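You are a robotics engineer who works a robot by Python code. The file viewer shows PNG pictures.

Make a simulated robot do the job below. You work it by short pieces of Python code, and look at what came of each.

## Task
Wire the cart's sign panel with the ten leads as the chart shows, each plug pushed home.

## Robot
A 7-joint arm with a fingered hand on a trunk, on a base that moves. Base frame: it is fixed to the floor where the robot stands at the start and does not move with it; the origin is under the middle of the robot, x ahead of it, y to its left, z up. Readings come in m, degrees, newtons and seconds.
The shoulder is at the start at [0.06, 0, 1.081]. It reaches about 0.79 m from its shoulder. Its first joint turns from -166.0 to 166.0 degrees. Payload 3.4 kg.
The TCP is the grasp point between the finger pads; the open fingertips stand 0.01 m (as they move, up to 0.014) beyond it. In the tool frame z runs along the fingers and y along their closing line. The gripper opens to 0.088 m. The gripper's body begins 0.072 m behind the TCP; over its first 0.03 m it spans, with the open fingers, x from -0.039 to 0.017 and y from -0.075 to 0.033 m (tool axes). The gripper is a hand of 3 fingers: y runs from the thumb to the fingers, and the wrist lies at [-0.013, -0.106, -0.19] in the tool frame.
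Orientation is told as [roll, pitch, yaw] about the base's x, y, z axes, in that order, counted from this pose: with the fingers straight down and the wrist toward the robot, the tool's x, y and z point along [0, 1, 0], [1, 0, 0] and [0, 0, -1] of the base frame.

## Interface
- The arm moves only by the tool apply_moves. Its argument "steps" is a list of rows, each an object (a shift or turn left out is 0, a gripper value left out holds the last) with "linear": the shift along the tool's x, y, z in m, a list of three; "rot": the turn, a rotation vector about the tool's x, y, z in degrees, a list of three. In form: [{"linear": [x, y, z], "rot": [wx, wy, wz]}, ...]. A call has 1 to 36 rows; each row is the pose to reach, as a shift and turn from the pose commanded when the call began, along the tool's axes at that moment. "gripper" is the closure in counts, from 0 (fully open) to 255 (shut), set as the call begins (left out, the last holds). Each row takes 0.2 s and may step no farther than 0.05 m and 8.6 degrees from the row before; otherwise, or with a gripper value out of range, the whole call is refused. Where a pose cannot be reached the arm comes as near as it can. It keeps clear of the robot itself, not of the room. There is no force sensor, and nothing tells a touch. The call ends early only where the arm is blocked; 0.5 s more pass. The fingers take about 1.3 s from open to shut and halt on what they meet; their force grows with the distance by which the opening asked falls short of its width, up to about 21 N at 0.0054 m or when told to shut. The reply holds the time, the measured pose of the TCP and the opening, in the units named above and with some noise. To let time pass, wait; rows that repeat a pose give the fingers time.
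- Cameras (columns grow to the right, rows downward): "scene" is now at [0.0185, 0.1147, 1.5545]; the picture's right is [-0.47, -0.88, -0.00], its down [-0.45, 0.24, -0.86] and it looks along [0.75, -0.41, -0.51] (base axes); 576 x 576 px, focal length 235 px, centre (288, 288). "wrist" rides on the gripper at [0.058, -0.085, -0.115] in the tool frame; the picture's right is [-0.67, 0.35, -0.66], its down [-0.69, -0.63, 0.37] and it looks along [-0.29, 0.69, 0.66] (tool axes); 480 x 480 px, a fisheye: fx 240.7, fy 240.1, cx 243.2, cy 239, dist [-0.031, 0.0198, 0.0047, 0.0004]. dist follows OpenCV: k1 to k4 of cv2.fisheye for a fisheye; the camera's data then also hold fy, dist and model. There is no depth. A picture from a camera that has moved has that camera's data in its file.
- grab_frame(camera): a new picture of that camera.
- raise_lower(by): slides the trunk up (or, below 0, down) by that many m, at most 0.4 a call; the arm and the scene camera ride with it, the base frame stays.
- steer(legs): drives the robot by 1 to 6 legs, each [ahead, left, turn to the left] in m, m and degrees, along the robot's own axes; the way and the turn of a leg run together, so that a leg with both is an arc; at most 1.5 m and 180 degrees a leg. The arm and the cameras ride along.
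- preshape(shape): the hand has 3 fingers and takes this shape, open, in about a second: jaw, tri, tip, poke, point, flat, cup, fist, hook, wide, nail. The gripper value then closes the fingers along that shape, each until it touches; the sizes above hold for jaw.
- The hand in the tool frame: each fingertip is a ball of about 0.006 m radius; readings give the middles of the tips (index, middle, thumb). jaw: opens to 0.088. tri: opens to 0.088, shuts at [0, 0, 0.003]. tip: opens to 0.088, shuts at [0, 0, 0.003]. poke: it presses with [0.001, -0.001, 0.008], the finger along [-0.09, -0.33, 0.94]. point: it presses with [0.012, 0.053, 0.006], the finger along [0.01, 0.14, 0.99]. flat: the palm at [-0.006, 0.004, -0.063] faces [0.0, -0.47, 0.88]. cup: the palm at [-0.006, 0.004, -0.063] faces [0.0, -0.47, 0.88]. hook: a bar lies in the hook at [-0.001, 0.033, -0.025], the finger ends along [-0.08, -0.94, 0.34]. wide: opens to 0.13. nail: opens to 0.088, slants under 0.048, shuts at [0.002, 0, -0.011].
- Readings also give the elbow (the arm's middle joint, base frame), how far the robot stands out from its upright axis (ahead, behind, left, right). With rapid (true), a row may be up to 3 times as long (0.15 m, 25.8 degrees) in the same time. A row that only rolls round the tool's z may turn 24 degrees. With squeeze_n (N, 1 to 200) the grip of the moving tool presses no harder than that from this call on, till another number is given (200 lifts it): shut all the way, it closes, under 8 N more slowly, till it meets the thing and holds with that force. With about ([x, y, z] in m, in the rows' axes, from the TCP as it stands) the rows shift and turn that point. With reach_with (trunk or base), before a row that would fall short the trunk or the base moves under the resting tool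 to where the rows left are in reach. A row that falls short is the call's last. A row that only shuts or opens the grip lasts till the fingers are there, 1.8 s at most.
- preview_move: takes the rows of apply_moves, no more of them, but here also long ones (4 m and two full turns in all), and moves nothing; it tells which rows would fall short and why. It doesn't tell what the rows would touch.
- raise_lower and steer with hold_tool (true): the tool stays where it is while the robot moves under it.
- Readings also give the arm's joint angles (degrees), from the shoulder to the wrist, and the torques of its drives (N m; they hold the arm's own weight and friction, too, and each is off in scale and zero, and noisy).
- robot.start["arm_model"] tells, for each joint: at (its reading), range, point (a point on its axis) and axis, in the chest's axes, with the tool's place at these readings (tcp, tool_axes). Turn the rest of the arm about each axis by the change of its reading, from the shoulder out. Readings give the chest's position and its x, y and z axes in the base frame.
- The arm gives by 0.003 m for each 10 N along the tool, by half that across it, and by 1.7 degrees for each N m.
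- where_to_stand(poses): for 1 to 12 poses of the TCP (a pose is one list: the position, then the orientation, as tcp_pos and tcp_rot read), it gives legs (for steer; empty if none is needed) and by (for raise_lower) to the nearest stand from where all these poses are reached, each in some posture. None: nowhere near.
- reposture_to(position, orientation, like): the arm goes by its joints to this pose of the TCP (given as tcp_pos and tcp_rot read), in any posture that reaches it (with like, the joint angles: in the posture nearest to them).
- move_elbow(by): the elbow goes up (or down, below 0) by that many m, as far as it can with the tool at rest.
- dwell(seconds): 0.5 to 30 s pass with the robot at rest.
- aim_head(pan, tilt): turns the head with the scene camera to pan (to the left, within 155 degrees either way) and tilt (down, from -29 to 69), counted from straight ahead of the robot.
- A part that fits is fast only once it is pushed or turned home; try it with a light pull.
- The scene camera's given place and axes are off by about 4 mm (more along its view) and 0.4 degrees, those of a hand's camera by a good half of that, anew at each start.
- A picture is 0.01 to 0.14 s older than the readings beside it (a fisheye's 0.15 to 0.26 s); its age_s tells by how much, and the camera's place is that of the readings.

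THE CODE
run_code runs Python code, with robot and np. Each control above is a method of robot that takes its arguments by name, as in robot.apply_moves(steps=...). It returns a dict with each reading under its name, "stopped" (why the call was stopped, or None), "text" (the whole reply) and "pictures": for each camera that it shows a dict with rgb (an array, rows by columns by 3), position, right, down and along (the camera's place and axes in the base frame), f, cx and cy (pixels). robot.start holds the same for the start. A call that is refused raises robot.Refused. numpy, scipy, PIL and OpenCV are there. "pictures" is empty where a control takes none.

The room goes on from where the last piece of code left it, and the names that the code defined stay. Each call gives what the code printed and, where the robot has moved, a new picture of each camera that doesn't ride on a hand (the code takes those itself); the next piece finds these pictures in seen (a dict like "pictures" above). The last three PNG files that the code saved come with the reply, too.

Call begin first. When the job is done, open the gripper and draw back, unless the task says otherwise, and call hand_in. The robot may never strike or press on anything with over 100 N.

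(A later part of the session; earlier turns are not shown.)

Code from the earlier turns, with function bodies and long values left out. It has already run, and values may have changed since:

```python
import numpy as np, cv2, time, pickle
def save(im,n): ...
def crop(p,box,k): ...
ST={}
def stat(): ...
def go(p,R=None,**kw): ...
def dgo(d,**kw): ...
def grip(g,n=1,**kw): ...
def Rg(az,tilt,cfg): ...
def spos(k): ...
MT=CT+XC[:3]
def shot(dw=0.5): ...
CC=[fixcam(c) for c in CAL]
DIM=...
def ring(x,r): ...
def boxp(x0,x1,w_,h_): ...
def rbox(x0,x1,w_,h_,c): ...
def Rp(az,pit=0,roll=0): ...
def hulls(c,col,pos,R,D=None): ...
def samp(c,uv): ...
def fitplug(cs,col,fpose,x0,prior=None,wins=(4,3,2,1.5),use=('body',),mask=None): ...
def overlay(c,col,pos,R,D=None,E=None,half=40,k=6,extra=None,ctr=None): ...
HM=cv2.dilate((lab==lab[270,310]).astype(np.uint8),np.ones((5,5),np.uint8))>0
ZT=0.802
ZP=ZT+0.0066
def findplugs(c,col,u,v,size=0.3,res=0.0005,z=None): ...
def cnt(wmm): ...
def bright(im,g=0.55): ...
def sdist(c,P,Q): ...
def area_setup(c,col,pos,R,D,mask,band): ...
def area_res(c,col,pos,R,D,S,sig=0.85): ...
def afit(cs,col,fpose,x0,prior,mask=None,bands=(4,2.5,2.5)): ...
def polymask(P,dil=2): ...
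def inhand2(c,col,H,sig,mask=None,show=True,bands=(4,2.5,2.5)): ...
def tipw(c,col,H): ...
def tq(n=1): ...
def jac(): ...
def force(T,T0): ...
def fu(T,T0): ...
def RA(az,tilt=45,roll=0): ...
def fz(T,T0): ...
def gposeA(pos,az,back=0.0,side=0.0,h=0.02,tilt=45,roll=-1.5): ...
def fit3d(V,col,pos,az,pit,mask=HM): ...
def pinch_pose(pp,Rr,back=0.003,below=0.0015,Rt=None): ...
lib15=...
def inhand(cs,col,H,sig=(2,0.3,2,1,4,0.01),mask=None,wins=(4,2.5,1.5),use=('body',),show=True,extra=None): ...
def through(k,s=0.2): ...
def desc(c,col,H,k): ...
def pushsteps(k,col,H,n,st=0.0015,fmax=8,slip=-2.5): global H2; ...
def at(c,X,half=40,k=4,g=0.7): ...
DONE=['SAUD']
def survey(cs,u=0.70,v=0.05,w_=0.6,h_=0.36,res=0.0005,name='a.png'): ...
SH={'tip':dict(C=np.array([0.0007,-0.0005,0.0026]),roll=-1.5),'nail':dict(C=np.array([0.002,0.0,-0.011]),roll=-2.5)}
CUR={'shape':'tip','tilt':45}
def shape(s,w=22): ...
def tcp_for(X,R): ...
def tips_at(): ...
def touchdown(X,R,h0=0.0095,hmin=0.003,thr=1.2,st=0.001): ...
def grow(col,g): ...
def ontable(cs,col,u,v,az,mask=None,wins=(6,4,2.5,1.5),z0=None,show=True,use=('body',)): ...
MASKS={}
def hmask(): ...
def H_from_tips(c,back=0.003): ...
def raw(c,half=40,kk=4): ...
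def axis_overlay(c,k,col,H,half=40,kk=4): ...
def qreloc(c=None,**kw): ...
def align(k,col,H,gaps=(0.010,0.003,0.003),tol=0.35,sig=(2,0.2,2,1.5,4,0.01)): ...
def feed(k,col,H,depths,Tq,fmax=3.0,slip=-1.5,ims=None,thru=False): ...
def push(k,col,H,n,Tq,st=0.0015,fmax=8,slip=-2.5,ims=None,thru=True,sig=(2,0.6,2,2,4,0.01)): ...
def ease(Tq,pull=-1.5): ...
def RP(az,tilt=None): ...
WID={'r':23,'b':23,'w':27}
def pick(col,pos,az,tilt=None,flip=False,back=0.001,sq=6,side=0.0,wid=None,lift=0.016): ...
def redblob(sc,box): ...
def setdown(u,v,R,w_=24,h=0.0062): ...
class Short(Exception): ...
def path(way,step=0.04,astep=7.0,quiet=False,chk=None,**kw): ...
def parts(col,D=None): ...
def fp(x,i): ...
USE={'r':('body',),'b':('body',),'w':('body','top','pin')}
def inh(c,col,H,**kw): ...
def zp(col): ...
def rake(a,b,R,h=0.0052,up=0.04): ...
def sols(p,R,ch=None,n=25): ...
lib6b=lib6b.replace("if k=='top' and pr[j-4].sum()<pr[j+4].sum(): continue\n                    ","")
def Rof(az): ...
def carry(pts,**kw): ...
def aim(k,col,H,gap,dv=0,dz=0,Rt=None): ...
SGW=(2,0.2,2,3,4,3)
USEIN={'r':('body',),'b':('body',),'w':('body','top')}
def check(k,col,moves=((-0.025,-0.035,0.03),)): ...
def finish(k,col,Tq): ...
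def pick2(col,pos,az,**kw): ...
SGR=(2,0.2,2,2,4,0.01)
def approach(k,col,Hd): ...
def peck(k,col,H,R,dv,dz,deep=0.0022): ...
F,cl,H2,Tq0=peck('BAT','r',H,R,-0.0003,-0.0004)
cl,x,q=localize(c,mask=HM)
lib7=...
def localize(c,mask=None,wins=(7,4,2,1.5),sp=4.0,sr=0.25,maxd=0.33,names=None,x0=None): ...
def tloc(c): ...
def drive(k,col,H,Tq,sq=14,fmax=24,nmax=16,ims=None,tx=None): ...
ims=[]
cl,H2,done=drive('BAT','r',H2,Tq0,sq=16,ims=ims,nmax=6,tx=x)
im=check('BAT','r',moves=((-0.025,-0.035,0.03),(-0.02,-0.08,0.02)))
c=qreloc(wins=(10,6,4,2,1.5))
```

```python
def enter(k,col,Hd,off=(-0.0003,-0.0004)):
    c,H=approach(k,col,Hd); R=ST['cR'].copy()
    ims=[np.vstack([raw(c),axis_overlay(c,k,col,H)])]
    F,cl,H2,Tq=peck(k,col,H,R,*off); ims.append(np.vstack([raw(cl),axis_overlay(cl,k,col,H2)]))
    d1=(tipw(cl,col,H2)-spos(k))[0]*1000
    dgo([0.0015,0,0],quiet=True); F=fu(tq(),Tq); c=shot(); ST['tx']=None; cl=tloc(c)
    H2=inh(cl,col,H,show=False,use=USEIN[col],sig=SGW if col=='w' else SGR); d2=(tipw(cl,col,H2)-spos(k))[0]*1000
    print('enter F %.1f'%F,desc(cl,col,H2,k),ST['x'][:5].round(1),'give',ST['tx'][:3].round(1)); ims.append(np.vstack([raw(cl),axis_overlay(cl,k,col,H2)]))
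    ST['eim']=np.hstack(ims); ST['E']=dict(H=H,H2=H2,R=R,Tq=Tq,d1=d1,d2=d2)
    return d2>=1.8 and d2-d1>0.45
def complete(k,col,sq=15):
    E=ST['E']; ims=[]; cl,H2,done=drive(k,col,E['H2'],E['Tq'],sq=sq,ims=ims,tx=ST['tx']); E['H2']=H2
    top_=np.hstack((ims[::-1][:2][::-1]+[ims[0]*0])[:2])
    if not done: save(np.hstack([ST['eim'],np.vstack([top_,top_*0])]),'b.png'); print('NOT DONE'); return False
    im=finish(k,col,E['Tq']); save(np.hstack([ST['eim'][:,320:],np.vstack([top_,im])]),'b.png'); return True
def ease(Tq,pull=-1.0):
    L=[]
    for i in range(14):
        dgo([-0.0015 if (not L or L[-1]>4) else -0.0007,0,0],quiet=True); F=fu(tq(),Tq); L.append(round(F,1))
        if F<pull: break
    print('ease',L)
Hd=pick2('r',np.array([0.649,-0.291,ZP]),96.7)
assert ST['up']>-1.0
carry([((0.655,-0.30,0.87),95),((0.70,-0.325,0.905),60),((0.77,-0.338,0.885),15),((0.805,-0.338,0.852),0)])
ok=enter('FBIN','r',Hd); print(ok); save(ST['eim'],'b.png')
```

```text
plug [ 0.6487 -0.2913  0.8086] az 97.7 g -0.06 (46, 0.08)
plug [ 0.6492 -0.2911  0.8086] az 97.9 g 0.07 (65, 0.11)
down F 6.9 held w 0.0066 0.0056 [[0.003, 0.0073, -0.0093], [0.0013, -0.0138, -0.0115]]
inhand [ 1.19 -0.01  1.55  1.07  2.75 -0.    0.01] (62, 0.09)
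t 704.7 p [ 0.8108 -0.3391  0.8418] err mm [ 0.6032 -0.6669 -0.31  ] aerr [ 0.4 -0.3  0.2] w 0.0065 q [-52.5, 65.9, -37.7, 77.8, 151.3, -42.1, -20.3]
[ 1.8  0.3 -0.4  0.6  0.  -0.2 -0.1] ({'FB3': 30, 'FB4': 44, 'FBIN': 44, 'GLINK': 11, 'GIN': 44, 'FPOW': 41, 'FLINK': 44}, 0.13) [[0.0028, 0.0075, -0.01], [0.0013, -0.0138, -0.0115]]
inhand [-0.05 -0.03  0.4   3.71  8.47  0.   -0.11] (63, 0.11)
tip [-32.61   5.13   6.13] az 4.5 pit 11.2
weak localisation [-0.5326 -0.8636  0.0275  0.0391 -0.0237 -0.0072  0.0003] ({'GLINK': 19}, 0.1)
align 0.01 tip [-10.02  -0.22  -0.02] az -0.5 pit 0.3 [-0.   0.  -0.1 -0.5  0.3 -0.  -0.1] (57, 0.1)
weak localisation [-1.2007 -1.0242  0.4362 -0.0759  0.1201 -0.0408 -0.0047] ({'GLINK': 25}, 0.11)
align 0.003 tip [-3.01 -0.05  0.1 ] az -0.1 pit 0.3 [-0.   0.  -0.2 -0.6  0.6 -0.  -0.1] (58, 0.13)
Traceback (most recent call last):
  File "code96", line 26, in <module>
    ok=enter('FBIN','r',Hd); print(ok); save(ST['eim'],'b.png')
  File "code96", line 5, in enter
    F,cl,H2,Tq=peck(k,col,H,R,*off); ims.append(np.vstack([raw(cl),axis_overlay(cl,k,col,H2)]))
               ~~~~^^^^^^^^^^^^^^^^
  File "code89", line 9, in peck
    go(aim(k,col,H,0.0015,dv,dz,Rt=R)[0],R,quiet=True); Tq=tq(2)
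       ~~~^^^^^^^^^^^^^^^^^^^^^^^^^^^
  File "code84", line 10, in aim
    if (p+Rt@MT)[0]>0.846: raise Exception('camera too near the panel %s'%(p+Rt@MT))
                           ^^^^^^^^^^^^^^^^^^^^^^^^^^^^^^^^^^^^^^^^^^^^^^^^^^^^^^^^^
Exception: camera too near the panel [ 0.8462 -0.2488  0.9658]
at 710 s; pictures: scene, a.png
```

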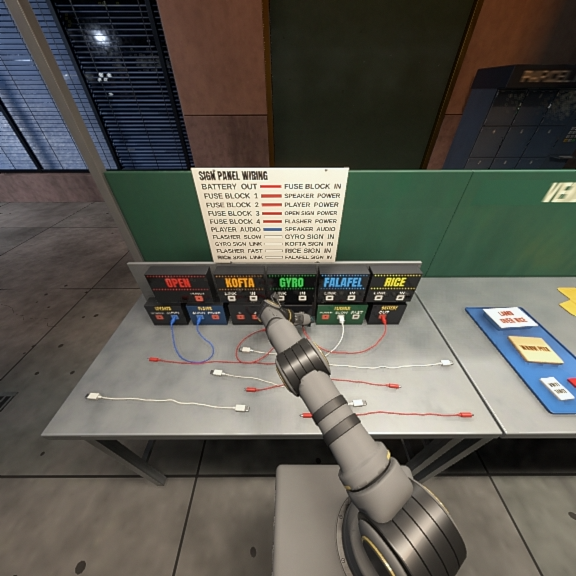

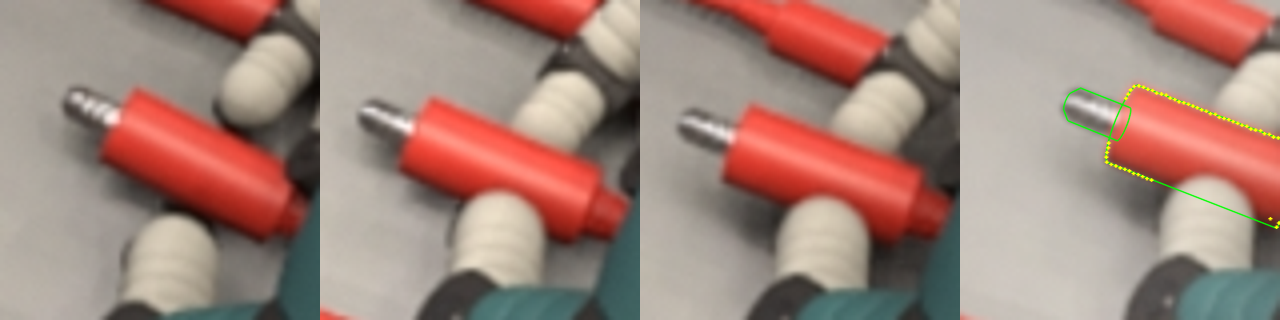

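```python
def relevel(u,v,az=0,tilt=45,h=0.0052):
    R=RP(az,tilt); T_=lambda z:tcp_for((u,v,ZT+z),R)
    go(T_(0.03),R,quiet=True,step=0.015); qreloc(); path([(T_(0.015),R),(T_(h),R)],step=0.004,quiet=True,chk=False); shot(0.5)
    go(T_(0.03),R,quiet=True,step=0.008); d=shot()
    t=np.array(d['r']['fingertips']); C=(t[0]+t[2])/2; Rt=RP(0,tilt).T
    return d,(C+Rt[:,0]*0.002,Rt)
dgo([-0.03,0,0],quiet=True,step=0.015)
d,H=relevel(0.795,-0.365)
grip(255,squeeze_n=8); d=shot()
Hd=inh(d,'r',H,sig=(4,0.2,4,3,4,0.01),wins=(7,4,2.5,1.5)); save(ST['ov'],'a.png'); print(d['r']['gripper_width'])
assert ST['x'][2]>-1.5
CUR['tilt']=45
carry([((0.805,-0.338,0.852),0)])
ok=enter('FBIN','r',Hd); print(ok); save(ST['eim'],'b.png')
```

```text
inhand [ 0.23  0.01  0.49  0.77  4.05 -0.   -0.04] (65, 0.11)
0.0067
t 718.8 p [ 0.8095 -0.3385  0.842 ] err mm [-1.8441 -0.0956 -0.8164] aerr [-0.1 -0.4  0.7] w 0.0067 q [-49.2, 63.4, -28.8, 82.3, 128.4, -42.4, 1.9]
[-1.   0.6  0.   0.1 -0.1  0.3 -0.1] ({'FB3': 35, 'FB4': 44, 'FBIN': 44, 'GLINK': 11, 'GIN': 44, 'FPOW': 42, 'SLOW': 37, 'FLINK': 44, 'FIN': 44}, 0.17) [[0.0031, 0.0082, -0.0097], [0.0023, -0.0136, -0.012]]
inhand [-0.03  0.03  0.06  2.15  3.22 -0.   -0.03] (64, 0.11)
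tip [-35.56   4.64   4.29] az 3.3 pit 7.4
align 0.01 tip [-9.08 -0.74 -0.31] az 0.1 pit 0.9 [ 0.   0.  -0.1  0.1  0.8 -0.  -0. ] (60, 0.12)
align 0.003 tip [-2.4  -0.79 -0.08] az -1.7 pit 0.5 [ 0.5  0.  -0.6 -1.3  1.3 -0.   0. ] (59, 0.11)
align 0.003 tip [-3.2   0.02 -0.01] az 0.4 pit 1.1 [ 0.6  0.  -0.6 -1.1  2.4 -0.  -0. ] (60, 0.15)
peck -0.3 -0.4 F 3.6 [3.3 0.4 0. ] tip [ 0.41 -0.29  1.32] az 1.3 pit 2.6 [-1.2 -0.   1.1  0.9  1.5] w 0.0064
enter F 4.8 tip [0.45 1.97 3.99] az 6.9 pit 8.1 [-1.4 -0.   1.3  6.5  7. ] give [-1.5 -0.4  0.3]
False
at 728 s; pictures: scene, a.png, b.png
```

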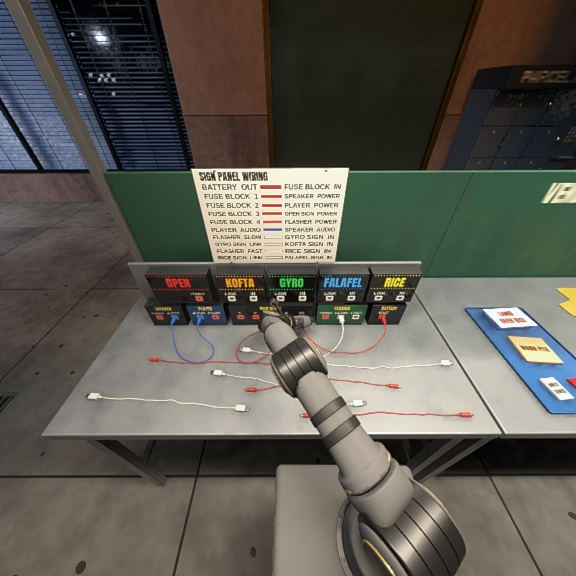

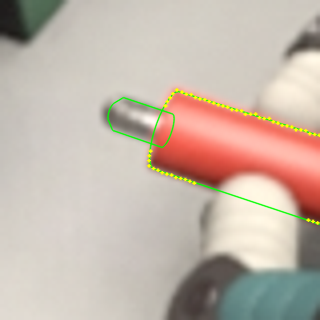

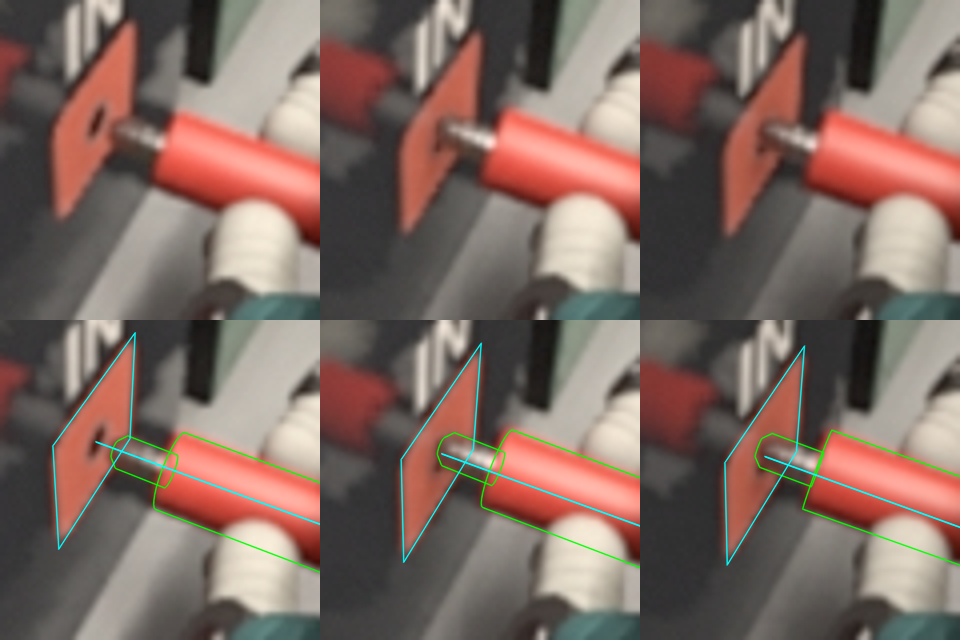

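```python
dgo([-0.012,0,0],quiet=True,step=0.004)
def parts(col,D=None):
    D=D or DIM[col]; h=D['L']/2
    boot=np.vstack([ring(-h,D['b0']),ring(-h-D['bl'],D['b1'])])
    if col=='w':
        i=D['ins']; c=0.001; a=h-i; b=D['Wd']/2-i; z=D['H']/2-i
        topf=np.array([[sx*x,sy*y,z] for sx in (-1,1) for sy in (-1,1) for x,y in ((a,b-c),(a-c,b))])
        pin=np.vstack([boxp(h,h+D['pl']-0.0012,D['pw'],D['ph']),boxp(h,h+D['pl'],D['pw']-0.0016,D['ph']-0.0016)])
        return {'body':rbox(-h,h,D['Wd'],D['H'],0.0012),'pin':pin,'boot':boot,'top':topf}
    e=D.get('pe',D['L']/2+D['pl']); ch=D.get('ch',0.0012)
    return {'body':np.vstack([ring(-h,D['R']),ring(h,D['R'])]),'pin':np.vstack([ring(h,D['pr']),ring(e-ch,D['pr']),ring(e,D['pr']*D.get('tf',0.55))]),'boot':boot}
cs=[CC[i] for i in (0,1,4,6,7,8)]
def fp(x,i):
    D=dict(DIM['r']); D['L']+=x[4]/1000; D['R']+=x[5]/1000; D['pe']=0.0233+x[6]/1000; D['pr']+=x[7]/1000; D['ch']=0.0015+x[8]/1000; D['tf']=0.55+x[9]/10
    return np.array([0.683,-0.274,0.809])+x[:3]/1000+np.r_[x[10+2*i:12+2*i]/1000,0],Rp(-91.6+x[3]),D
x,Es,q=fitplug(cs,'r',fp,np.zeros(22),prior=lambda y:np.r_[0.1*y[:10],y[10:]/0.6],wins=(3,2,1.5),use=('body','pin')); print(x[:10].round(2),q,fp(x,0)[2])
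c=qreloc(); cF=c
save(np.hstack([overlay(c_,'r',*fp(x,i),E=Es[i],k=6,half=26) for i,c_ in enumerate(cs[:3])]+[cv2.resize(raw(c,half=39,kk=8),(312,312))]),'a.png')
```

```text
[-0.02 -0.18  0.66  0.   -0.36 -0.08 -0.38 -0.02  0.34 -0.1 ] (512, 0.08) {'L': np.float64(0.027144459933337764), 'R': np.float64(0.006317927657370798), 'pl': 0.0095, 'pr': np.float64(0.0027345723336858773), 'b0': 0.0042, 'b1': 0.0027, 'bl': 0.01, 'cr': 0.002, 'pe': np.float64(0.02292124641342555), 'ch': np.float64(0.001838049524489219), 'tf': np.float64(0.539627384250757)}
at 729 s; pictures: scene, a.png
```

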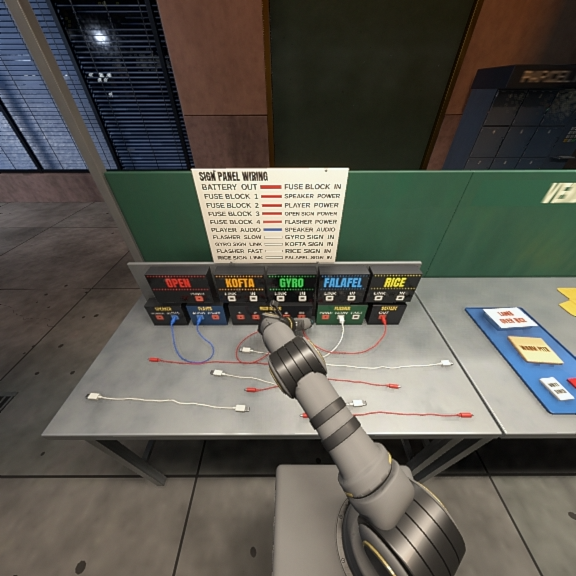

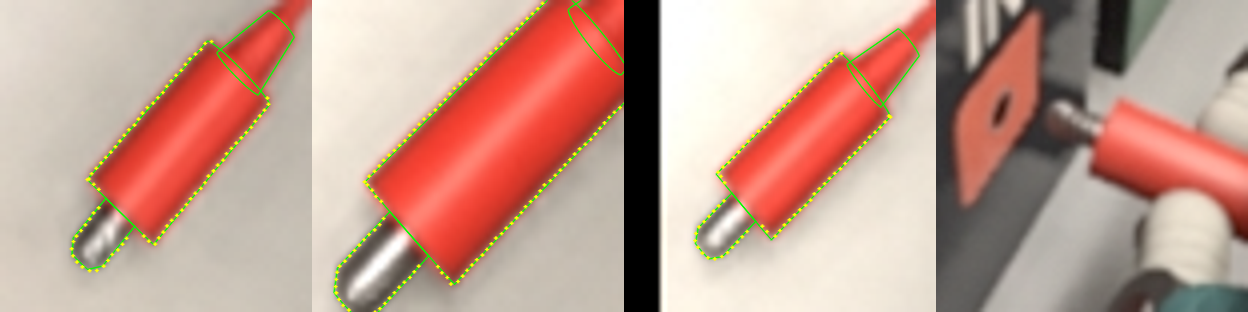

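```python
DIM['r'].update(L=0.0273,R=0.00635,pe=0.0230,ch=0.0018,pr=0.00273,tf=0.54)
go(ST['cp']+[-0.02,0,0],quiet=True); c=qreloc(); print(c['r']['fingertips'],c['r']['gripper_width'])
t=np.array(c['r']['fingertips']); Ht=((t[0]+t[2])/2+RP(0).T[:,0]*0.002,RP(0,35).T)
ovs=[]
for use in (('body',),('body','pin')):
    for cc in (c,cF):
        H=inh(cc,'r',Ht,sig=(4,0.3,4,15,15,0.01),wins=(7,4,2.5,1.5,1.2),use=use); print(use,desc(cc,'r',H,'FBIN'))
        ovs.append(overlay(dict(cc,rgb=bright(cc['rgb'],0.75)),'r',cc['cp']+cc['cR']@H[0],cc['cR']@H[1],k=5,half=38))
save(np.hstack(ovs),'a.png')
```

```text
[[0.0028, 0.0084, -0.0088], [-0.0069, -0.0012, -0.046], [0.0017, -0.0121, -0.0122]] 0.0059
inhand [ 0.34  0.02  0.36 -0.73 -2.34 -0.    0.1 ] (63, 0.11)
('body',) tip [-28.49  -2.3   -0.28] az -1.8 pit -0.8
inhand [ 0.41  0.04  0.51 -3.68 -1.28 -0.    0.13] (63, 0.14)
('body',) tip [-8.16 -3.44 -0.02] az -4.7 pit 0.2
inhand [ 0.93  0.06  0.49  7.46  7.55 -0.    0.02] (91, 0.13)
('body', 'pin') tip [-28.32   1.09   3.88] az 6.5 pit 9.0
inhand [  0.7   -0.     0.32 -13.07 -12.55  -0.     0.22] (76, 0.17)
('body', 'pin') tip [-8.91 -7.17 -4.77] az -14.1 pit -11.0
at 731 s; pictures: scene, a.png
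```

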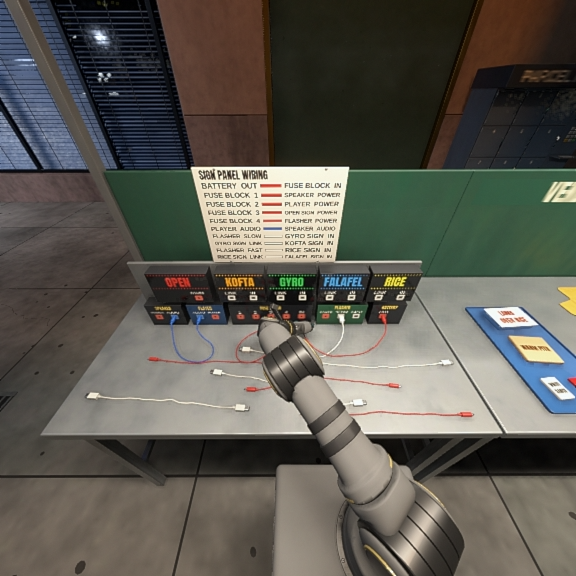

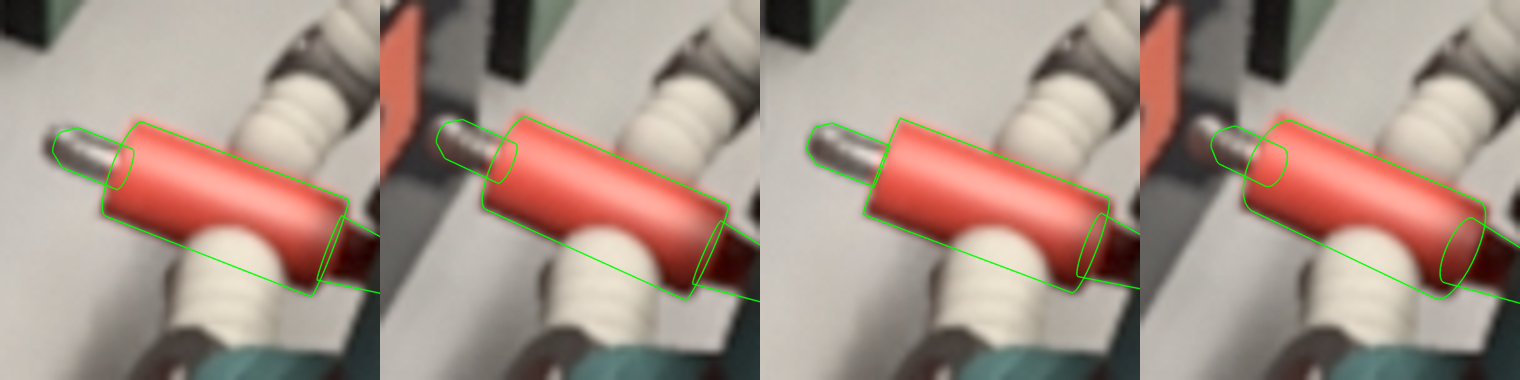

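```python
USE['r']=('body','pin')
SGR=(2,0.1,2,0.1,4,0.01)
def farfit(c,col,H,show=True):
    t=np.array(c['r']['fingertips']); 
    return inh(c,col,H,sig=(3,0.3,3,12,12,3 if col=='w' else 0.01),wins=(7,4,2.5,1.5,1.2),show=show)
def align(k,col,H,gaps=(0.010,0.003,0.003),tol=0.35,sig=None):
    Href=H; R=aim(k,col,H,0.01)[1]
    for i,gap in enumerate(gaps):
        p,_=aim(k,col,H,gap,Rt=R); go(p,R,step=0.008,astep=4,quiet=True)
        c=qreloc(); H=inh(c,col,Href,sig=sig,show=False,use=USE[col] if col=='w' else USEIN[col]); e=(tipw(c,col,H)-spos(k))*1000
        print('align',gap,desc(c,col,H,k),ST['x'][:6].round(1),ST['q'])
        if gap==gaps[-1] and np.hypot(e[1],e[2])<tol: break
    ST['cR_aim']=R
    return c,H
def approach(k,col,Hd):
    c=qreloc(wins=(10,6,4,2,1.5)); print(ST['lx'].round(1),ST['lq'][1],c['r']['fingertips'][::2])
    H=farfit(c,col,Hd); print(desc(c,col,H,k))
    p,R=aim(k,col,H,0.030)
    if (p+R@MT)[0]+0.030+DIM[col]['pl']+0.003>0.847: raise Exception('plug pitched too far up in the hand')
    go(p,R,step=0.01,astep=4,quiet=True); c=qreloc(); H=farfit(c,col,H); print(desc(c,col,H,k)); ST['far']=ST['ov']
    if col!='w':   # same estimator as the near fits, as their reference
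        Hb=inh(c,col,H,sig=SGR,use=USEIN[col],show=False); print('body-only shift',ST['x'][:5].round(1))
    c,H=align(k,col,H,sig=SGW if col=='w' else SGR); return c,H
CUR['tilt']=43
setdown(0.79,-0.36,RP(0,40),w_=23,h=0.0058)
c=qreloc(); f=findplugs(c,'r',0.79,-0.36,size=0.08); print(f)
pos,az=ontable(c,'r',*f[0][:3])
Hd=pick2('r',pos,az,back=0.0045,sq=7.5); print(az)
H=farfit(ST['pd'],'r',Hd)
```

```text
[]
Traceback (most recent call last):
  File "code100", line 28, in <module>
    pos,az=ontable(c,'r',*f[0][:3])
                          ~^^^
IndexError: list index out of range
at 736 s; pictures: scene
```

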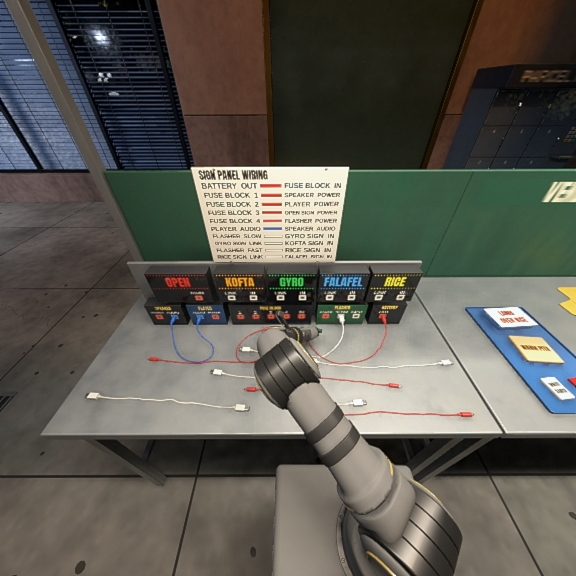

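```python
c0_=c
dgo([-0.015,-0.04,0.005],quiet=True); c=qreloc(); f=findplugs(c,'r',0.79,-0.36,size=0.1); print(f)
save(np.hstack([crop(c0_,(120,200,320,400),3),crop(c,(120,200,320,400),3)]),'a.png')
```

```text
[(np.float64(0.7959), np.float64(-0.3545), np.float64(19.3), 420)]
at 738 s; pictures: scene, a.png
```

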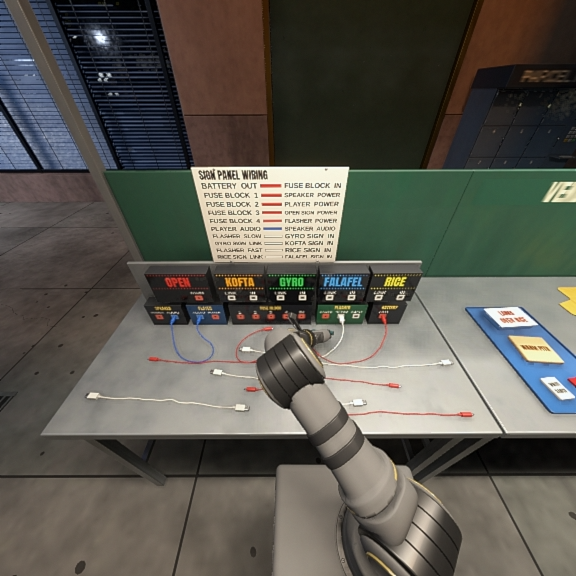

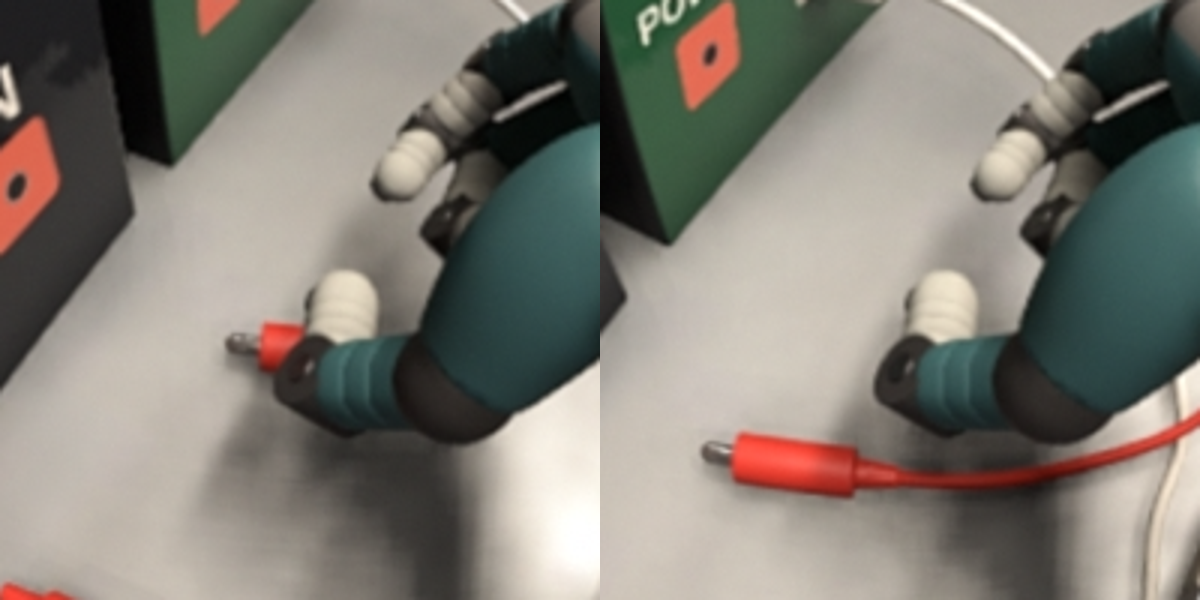

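```python
pos,az=ontable(c,'r',*f[0][:3])
Hd=pick2('r',pos,az,back=0.0045,sq=7.5)
H=farfit(ST['pd'],'r',Hd); assert ST['up']>-1.0
carry([((0.803,-0.338,0.852),0)])
ok=enter('FBIN','r',H,off=(0,0)); print(ok); save(np.hstack([np.vstack([ST['far'],ST['far']*0]),ST['eim']]),'b.png')
```

```text
plug [ 0.7962 -0.3541  0.8086] az 18.7 g 0.02 (96, 0.09)
plug [ 0.7961 -0.3541  0.8086] az 18.5 g 0.02 (65, 0.1)
plug [ 0.7963 -0.3548  0.8086] az 18.9 g 0.05 (87, 0.16)
down F 5.5 held w 0.0084 0.0083 [[0.0026, 0.0086, -0.0105], [0.0028, -0.013, -0.0113]]
inhand [-0.84 -0.01  2.65 -3.49 -8.35 -0.   -1.25] (59, 0.39)
inhand [  1.4    0.     0.39 -12.23  -1.17   0.     0.23] (74, 0.15)
t 747.9 p [ 0.809  -0.3377  0.8411] err mm [-0.0125  0.6929 -1.5001] aerr [-0.2 -0.3  0.5] w 0.0084 q [-46.8, 61.6, -25.9, 81.6, 128.4, -44.6, -1.6]
[-0.2  0.2 -1.2 -0.1  0.2  0.  -0.1] 0.17 [[0.0026, 0.0086, -0.0105], [0.0028, -0.013, -0.0113]]
inhand [-0.28  0.01  0.3   3.83  5.08 -0.    0.14] (76, 0.12)
tip [-33.75  -2.39   0.93] az -11.9 pit -4.5
inhand [ 0.2   0.01 -0.02  1.58  1.55  0.    0.16] (74, 0.15)
tip [-30.19   0.78   1.08] az 1.6 pit 1.6
body-only shift [-0.1  0.   0.   0.   0.4]
align 0.01 tip [-10.01  -0.78   0.46] az -0.2 pit 1.1 [-0.3 -0.   0.1  0.   1.1  0. ] (64, 0.15)
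align 0.003 tip [-2.33  0.4  -0.64] az 0.3 pit 0.5 [ 0.  -0.  -0.3 -0.   0.5  0. ] (67, 0.2)
align 0.003 tip [-3.62  0.05  0.21] az -0.2 pit 0.8 [-0.3 -0.  -0.1 -0.   0.8  0. ] (66, 0.21)
peck 0 0 F 0.8 [ 0.7  0.3 -0.3] tip [1.94 0.36 0.49] az -0.2 pit 0.9 [-0.  -0.  -0.1 -0.   0.1] w 0.0084
enter F 1.0 tip [2.53 0.16 0.94] az -0.2 pit 1.2 [-0.1 -0.  -0.2 -0.   0.3] give [-1.   0.2  1. ]
True
at 758 s; pictures: scene, a.png, b.png
```

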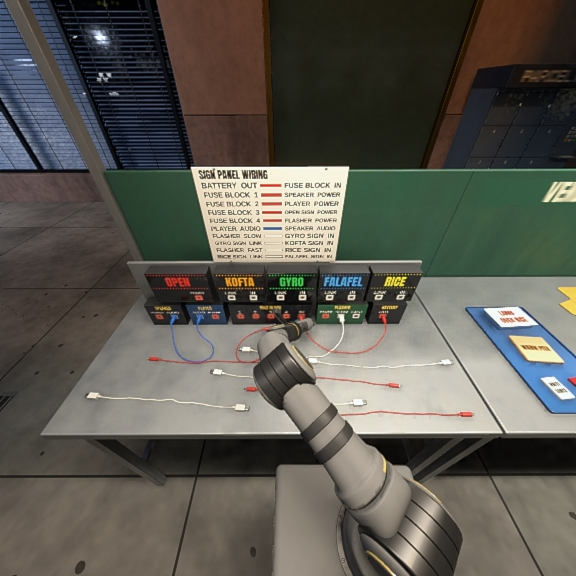

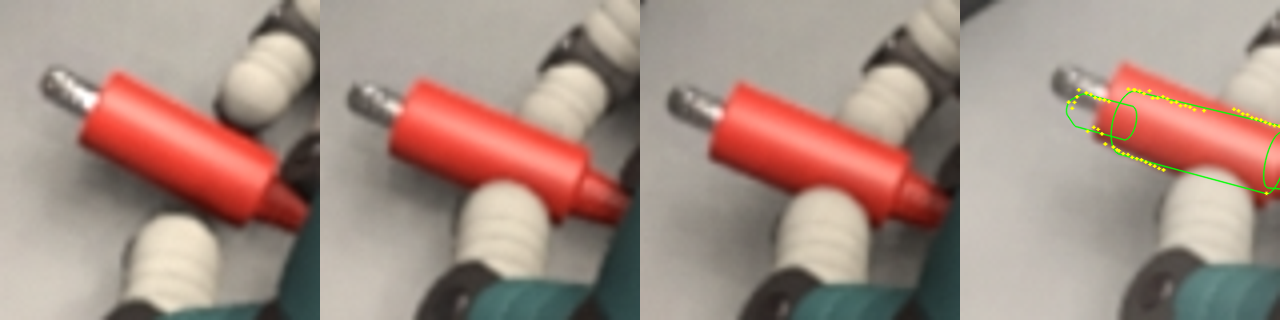

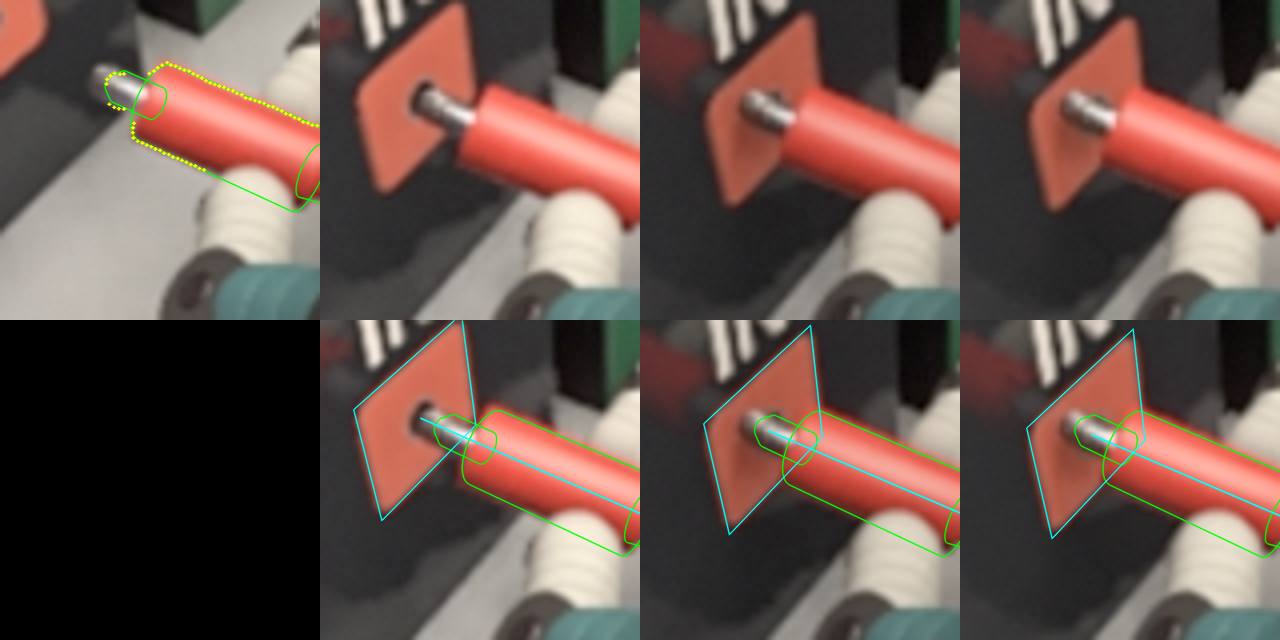

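```python
lib22=r'''
def edge_score(c,col,H,use,mask):
    pos,R=c['cp']+c['cR']@H[0],c['cR']@H[1]; Hh=hulls(c,col,pos,R); tot=0
    for k in use:
        idx,uv,_=Hh[k]; n=len(uv); Q=[];N=[];Wt=[]
        for i in range(n):
            a,b=uv[i],uv[(i+1)%n]; l=np.linalg.norm(b-a)
            if l<1e-6: continue
            m=max(1,int(l/0.7)); nn=np.array([b[1]-a[1],a[0]-b[0]])/l
            for t in (np.arange(m)+.5)/m: Q.append(a+(b-a)*t); N.append(nn); Wt.append(l/m)
        Q=np.array(Q);N=np.array(N);Wt=np.array(Wt); keep=~mask[np.round(Q[:,1]).astype(int),np.round(Q[:,0]).astype(int)]
        if k!='top':
            for o in Hh:
                if o not in (k,'top'): keep&=(Q@Hh[o][2][:,:2].T+Hh[o][2][:,2]).max(1)>0.3
        A=samp(c,(Q+0.7*N)[None])[0]; B=samp(c,(Q-0.7*N)[None])[0]
        g=np.minimum(np.linalg.norm(A-B,axis=1),90); tot+=(g*Wt*keep).sum()*(1.5 if k=='pin' else 1)
    return tot
def farfit(c,col,H,show=True,starts=((0,0),(5,7),(10,14),(-5,-7),(0,8),(0,-6),(0,16),(-8,0),(8,0))):
    mk=MASKS[(CUR['shape'],'shut')]; best=None; L=[]
    piv=H[0]-H[1][:,0]*0.003
    for y,p_ in starts:
        R=H[1]@Rp(y,p_); H0=(piv+R[:,0]*0.003,R)
        Hh=inhand(c,col,H0,sig=(4,0.15,4,15,15,3 if col=='w' else 0.01),wins=(6,3.5,2,1.2),show=False,mask=mk,use=USE[col],sg=0.15)
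        s=edge_score(c,col,Hh,USE[col],mk); ax=H[1].T@Hh[1][:,0]; L.append((round(s),round(float(np.degrees(np.arctan2(ax[1],ax[0]))),1),round(float(np.degrees(np.arcsin(ax[2]))),1)))
        if best is None or s>best[0]: best=(s,Hh,ST['ov'],ST['q'],ST['x'])
    _,Hh,ST['ov'],ST['q'],ST['x']=best; d=H[1].T@(Hh[0]-H[0])*1000; ST['up']=d[2]
    if show: print('far',d.round(1),sorted(L)[::-1][:4],ST['q'])
    return Hh
'''
lib15=lib15.replace("show=True,extra=None):","show=True,extra=None,sg=0.5):").replace("0.5*y[6]/0.5]","0.5*y[6]/sg]").replace("ctr=np.array([214,280])","ctr=np.array([222,276])")
exec(lib15); open('lib15.py','w').write(lib15); exec(lib22); open('lib22.py','w').write(lib22)
dgo([-0.045,0,0],quiet=True,step=0.01)
c=shot(); t0=time.time(); ovs=[]
for cc in (ST['pd'],c):
    t=np.array(cc['r']['fingertips']); Ht=((t[0]+t[2])/2+RP(0).T[:,0]*0.004,RP(0).T)
    H=farfit(cc,'r',Ht); ovs.append(ST['ov'])
print(time.time()-t0,desc(c,'r',H,'FBIN')); save(np.hstack(ovs),'a.png')
```

```text
far [0.8 0.  3.2] [(9292, 2.3, 12.4), (9151, 2.1, 12.0), (7829, -8.0, 0.3), (3927, 0.8, -3.4)] (92, 0.11)
far [ 1.9 -0.   1.9] [(6636, -0.5, 13.4), (4540, -0.8, -3.3), (4231, 2.4, 11.3), (4176, 1.8, 0.6)] (74, 0.26)
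16.73067283630371 tip [-41.42   4.06   5.15] az 9.6 pit 16.3
at 760 s; pictures: scene, a.png
```

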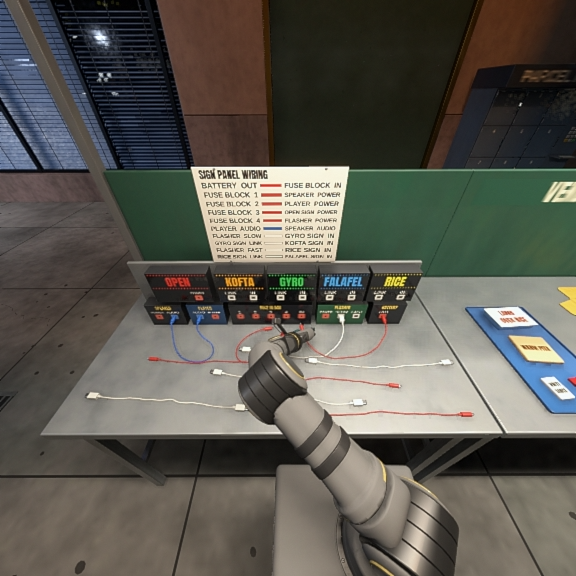

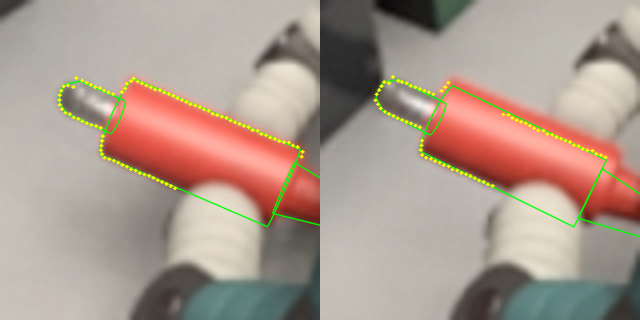

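```python
def redness(px): return 0.92*px[...,0]-0.5*px[...,1]-0.5*px[...,2]
lib6b=lib6b.replace("if k!='pin' and col!='w' and not iscol(pr[j-6],col): continue\n                    if k!='pin' and col=='r' and iscol(pr[j+8],col) and g[j]<12: continue",
"if k!='pin' and col=='b' and not iscol(pr[j-6],col): continue\n                    if k!='pin' and col=='r' and not(redness(pr[j-7])>14 and redness(pr[j+8])<(0.8 if ST.get('onplate') else 0.3)*redness(pr[j-7])): continue\n                    if k=='pin' and col=='r' and redness(pr[j-6])>45: continue")
assert 'onplate' in lib6b
exec(lib6b); open('lib6b.py','w').write(lib6b)
ovs=[]
for cc in (ST['pd'],c):
    t=np.array(cc['r']['fingertips']); Ht=((t[0]+t[2])/2+RP(0).T[:,0]*0.004,RP(0).T)
    H=farfit(cc,'r',Ht,starts=((0,0),(7,10),(-5,-7),(0,12))); ovs.append(ST['ov'])
save(np.hstack(ovs),'b.png')
CUR['tilt']=34; HP=0.0045
setdown(0.79,-0.36,RP(0,33),w_=23,h=0.0058)
dgo([-0.015,-0.04,0.005],quiet=True); c=qreloc(); f=findplugs(c,'r',0.79,-0.36,size=0.1); print(f)
pos,az=ontable(c,'r',*f[0][:3])
def pick2(col,pos,az,**kw):
    kw.setdefault('back',0.004); kw.setdefault('sq',7)
    H=pick(col,pos,az,**kw)
    if H is None: save(ST['pim'],'a.png'); raise Exception('missed')
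    if not kw.get('flip'): H=(H[0],RP(0,kw.get('tilt')).T)
    Hd=farfit(ST['pd'],col,H,starts=((0,0),(7,10),(-5,-7),(0,10)))
    save(np.hstack([ST['pim'][:,640:],ST['ov']]),'a.png')
    return Hd
Hd=pick2('r',pos,az)
```

```text
far [0.8 0.  3.2] [(9341, 2.4, 12.5), (9265, 1.5, 11.5), (7889, -8.4, -0.5), (6641, -14.8, -7.9)] (92, 0.15)
far [1.  0.  3.4] [(9375, 4.5, 14.7), (9344, 4.2, 14.4), (8324, -4.4, 4.3), (7953, -9.8, -2.2)] (93, 0.09)
[(np.float64(0.7945), np.float64(-0.3562), np.float64(16.4), 411)]
plug [ 0.7951 -0.3558  0.8086] az 15.8 g -0.03 (97, 0.1)
plug [ 0.7948 -0.3555  0.8086] az 15.0 g 0.03 (71, 0.13)
plug [ 0.7944 -0.3548  0.8086] az 16.0 g 0.02 (88, 0.14)
down F 3.6 held w 0.0079 0.0083 [[0.0027, 0.0084, -0.0097], [0.0021, -0.0137, -0.0121]]
far [-0.7 -0.   2.8] [(10191, 3.0, 8.0), (10179, 2.9, 7.9), (10109, 10.5, 16.7), (10073, 2.7, 7.4)] (93, 0.14)
at 775 s; pictures: scene, b.png, a.png
```

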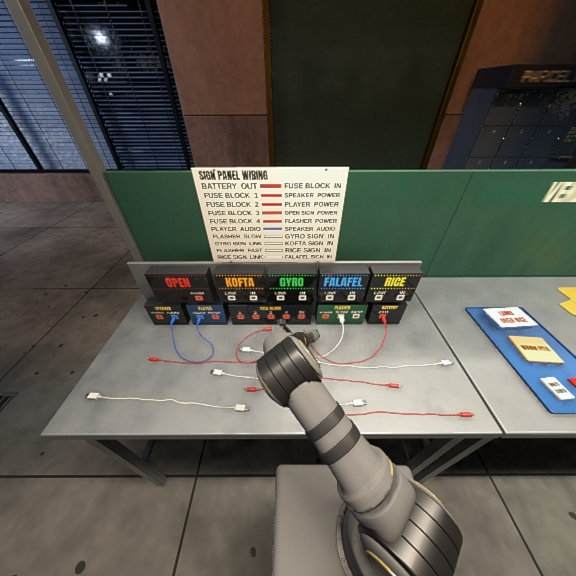

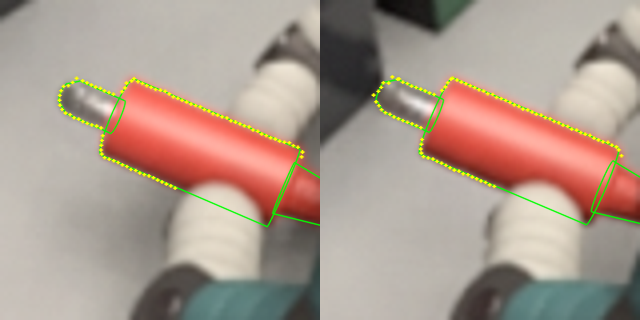

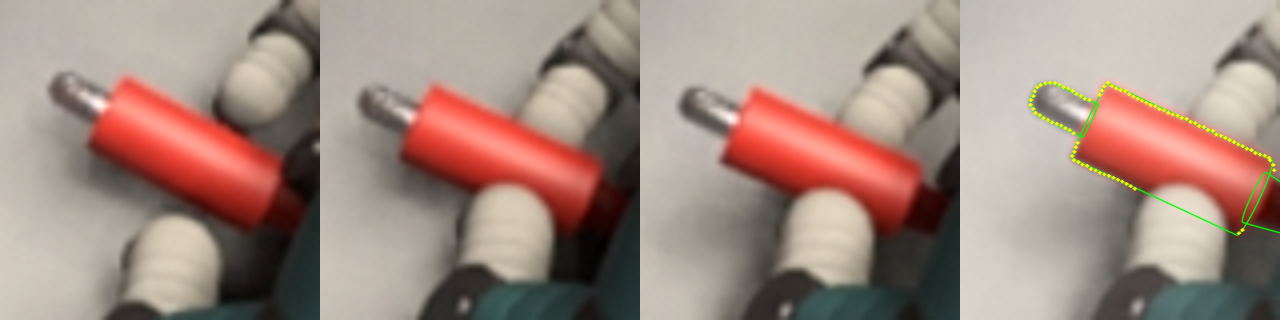

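```python
import inspect
stat()
c=shot()
print(c['r']['fingertips'],c['r']['gripper_width'])
print(SH, MT, DIM, WID, USE, USEIN, SGR, SGW)
print(RP(0).round(3), RP(0,45).round(3), RP(0,12).round(3))
from PIL import Image
save(c['rgb'],'a.png')
save(np.hstack([raw(c)]),'b.png')
```

```text
t 775.3 p [ 0.7974 -0.3567  0.811 ] err mm [ 2.3681 -1.6228 -1.2719] aerr [-0.  -0.6  0.3] w 0.0083 q [-46.1, 58.8, -28.6, 93.3, 117.0, -26.7, -4.5]
[[0.0027, 0.0084, -0.0097], [-0.0077, -0.0026, -0.0456], [0.0021, -0.0137, -0.0121]] 0.0083
{'tip': {'C': array([ 0.0007, -0.0005,  0.0026]), 'roll': -1.5}, 'nail': {'C': array([ 0.002,  0.   , -0.011]), 'roll': -2.5}} [ 0.0585 -0.0869 -0.117 ] {'r': {'L': 0.0273, 'R': 0.00635, 'pl': 0.0095, 'pr': 0.00273, 'b0': 0.0042, 'b1': 0.0027, 'bl': 0.01, 'cr': 0.002, 'pe': 0.023, 'ch': 0.0018, 'tf': 0.54}, 'b': {'L': 0.0275, 'R': 0.0064, 'pl': 0.014, 'pr': 0.00175, 'b0': 0.0042, 'b1': 0.0027, 'bl': 0.01, 'cr': 0.002}, 'w': {'L': 0.0273, 'Wd': 0.0169, 'H': 0.012, 'pl': 0.013, 'pw': 0.012, 'ph': 0.0072, 'b0': 0.0042, 'b1': 0.0025, 'bl': 0.011, 'cr': 0.002, 'ins': 0.0002}} {'r': 23, 'b': 23, 'w': 27} {'r': ('body', 'pin'), 'b': ('body',), 'w': ('body', 'top', 'pin')} {'r': ('body',), 'b': ('body',), 'w': ('body', 'top')} (2, 0.1, 2, 0.1, 4, 0.01) (2, 0.2, 2, 3, 4, 3)
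[[ 0.829  0.     0.559]
 [ 0.024 -0.999 -0.036]
 [ 0.559  0.044 -0.828]] [[ 0.707  0.     0.707]
 [ 0.031 -0.999 -0.031]
 [ 0.706  0.044 -0.706]] [[ 0.978  0.     0.208]
 [ 0.009 -0.999 -0.043]
 [ 0.208  0.044 -0.977]]
at 776 s; pictures: scene, a.png, b.png
```

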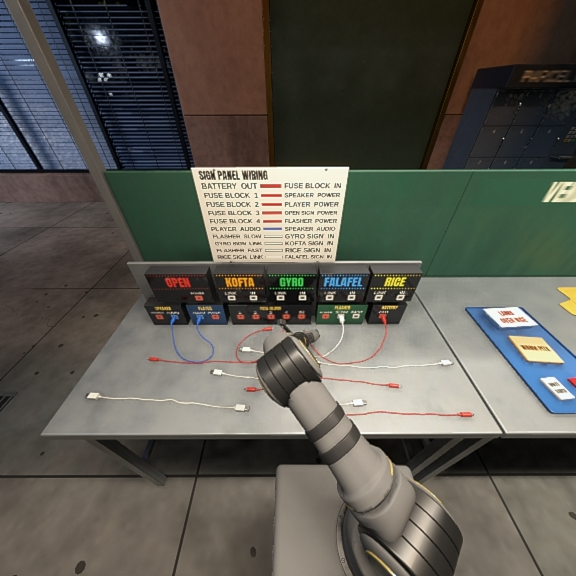

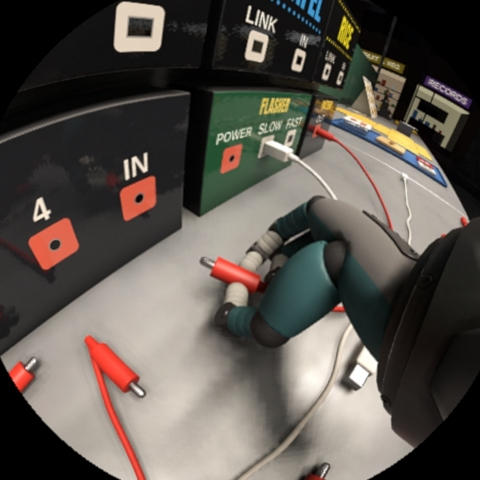

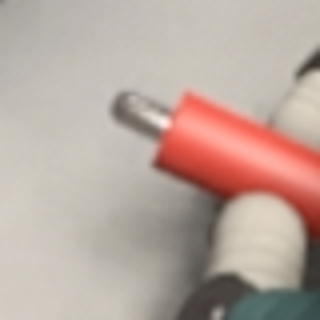

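```python
R=ST['cR'].copy()
C=ST['cp']+R@SH['nail']['C']; print(C)
setdown(0.775,-0.350,RP(5,34))
shape('tip',23)
c=shot(); print(c['r']['fingertips'],c['r']['gripper_width'],MASKS.keys())
CUR['tilt']=45
go(tcp_for((0.765,-0.350,ZT+0.06),RP(5)),RP(5),quiet=True,step=0.02)
c=qreloc(); print(ST['lx'].round(1),ST['lq'])
print(findplugs(c,'r',0.775,-0.35,0.12))
save(c['rgb'],'a.png')
import dis
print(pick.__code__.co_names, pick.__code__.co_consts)
```

```text
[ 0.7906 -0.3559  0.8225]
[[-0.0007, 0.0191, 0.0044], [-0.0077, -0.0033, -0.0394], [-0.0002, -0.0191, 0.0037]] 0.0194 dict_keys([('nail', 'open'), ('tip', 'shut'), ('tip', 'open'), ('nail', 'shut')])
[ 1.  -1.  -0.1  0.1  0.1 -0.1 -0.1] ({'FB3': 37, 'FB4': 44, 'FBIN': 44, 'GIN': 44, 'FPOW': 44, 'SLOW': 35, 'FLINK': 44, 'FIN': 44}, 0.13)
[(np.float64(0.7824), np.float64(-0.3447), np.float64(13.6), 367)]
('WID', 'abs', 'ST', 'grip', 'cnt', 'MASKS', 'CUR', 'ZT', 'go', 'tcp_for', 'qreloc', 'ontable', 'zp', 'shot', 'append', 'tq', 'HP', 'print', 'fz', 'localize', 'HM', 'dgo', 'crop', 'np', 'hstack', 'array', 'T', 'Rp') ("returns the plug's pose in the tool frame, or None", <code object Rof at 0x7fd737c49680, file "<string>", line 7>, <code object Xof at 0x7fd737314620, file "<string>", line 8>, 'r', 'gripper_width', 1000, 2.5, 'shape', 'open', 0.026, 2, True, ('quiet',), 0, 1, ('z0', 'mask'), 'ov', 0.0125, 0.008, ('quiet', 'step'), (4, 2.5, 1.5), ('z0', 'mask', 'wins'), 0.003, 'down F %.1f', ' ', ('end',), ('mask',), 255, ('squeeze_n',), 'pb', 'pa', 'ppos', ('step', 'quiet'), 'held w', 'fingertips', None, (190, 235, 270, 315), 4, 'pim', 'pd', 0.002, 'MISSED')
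at 786 s; pictures: scene, a.png
```

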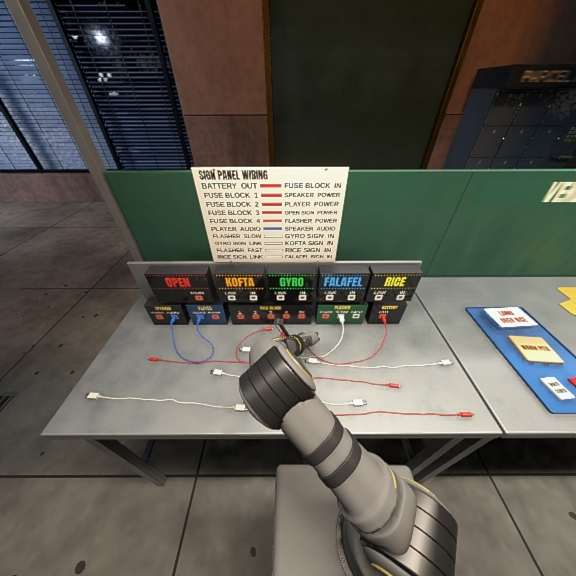

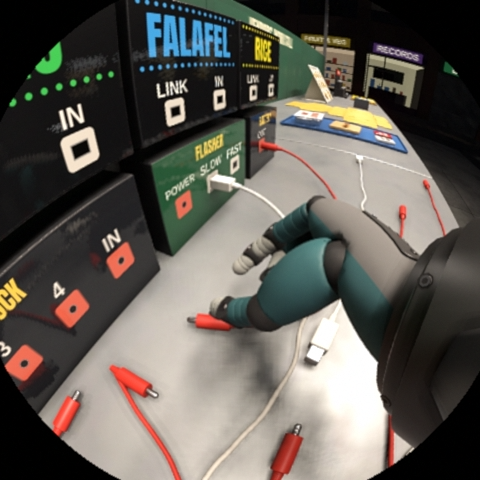

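```python
r_=ontable(c,'r',0.779,-0.3455,15,z0=zp('r'),mask=MASKS[('tip','open')]); print(r_)
Hd=pick2('r',np.array([0.779,-0.3455,ZP]),15,tilt=45,back=0.003,sq=7)
```

```text
plug [ 0.7806 -0.3457  0.8086] az 20.6 g 0.02 (58, 0.11)
(array([ 0.7806, -0.3457,  0.8086]), np.float64(20.63332370063437))
plug [ 0.7806 -0.3457  0.8086] az 20.5 g -0.02 (59, 0.1)
plug [ 0.7804 -0.3457  0.8086] az 20.7 g -0.03 (70, 0.14)
down F 4.5 held w 0.009 0.0073 [[-0.0005, 0.0107, 0.0032], [0.0017, -0.0111, 0.0028]]
far [-0.3  0.3 -0. ] [(7396, 1.5, -1.6), (7374, 1.8, -1.3), (7362, 1.9, -1.3), (7346, 1.9, -1.1)] (73, 0.1)
at 794 s; pictures: scene, a.png
```

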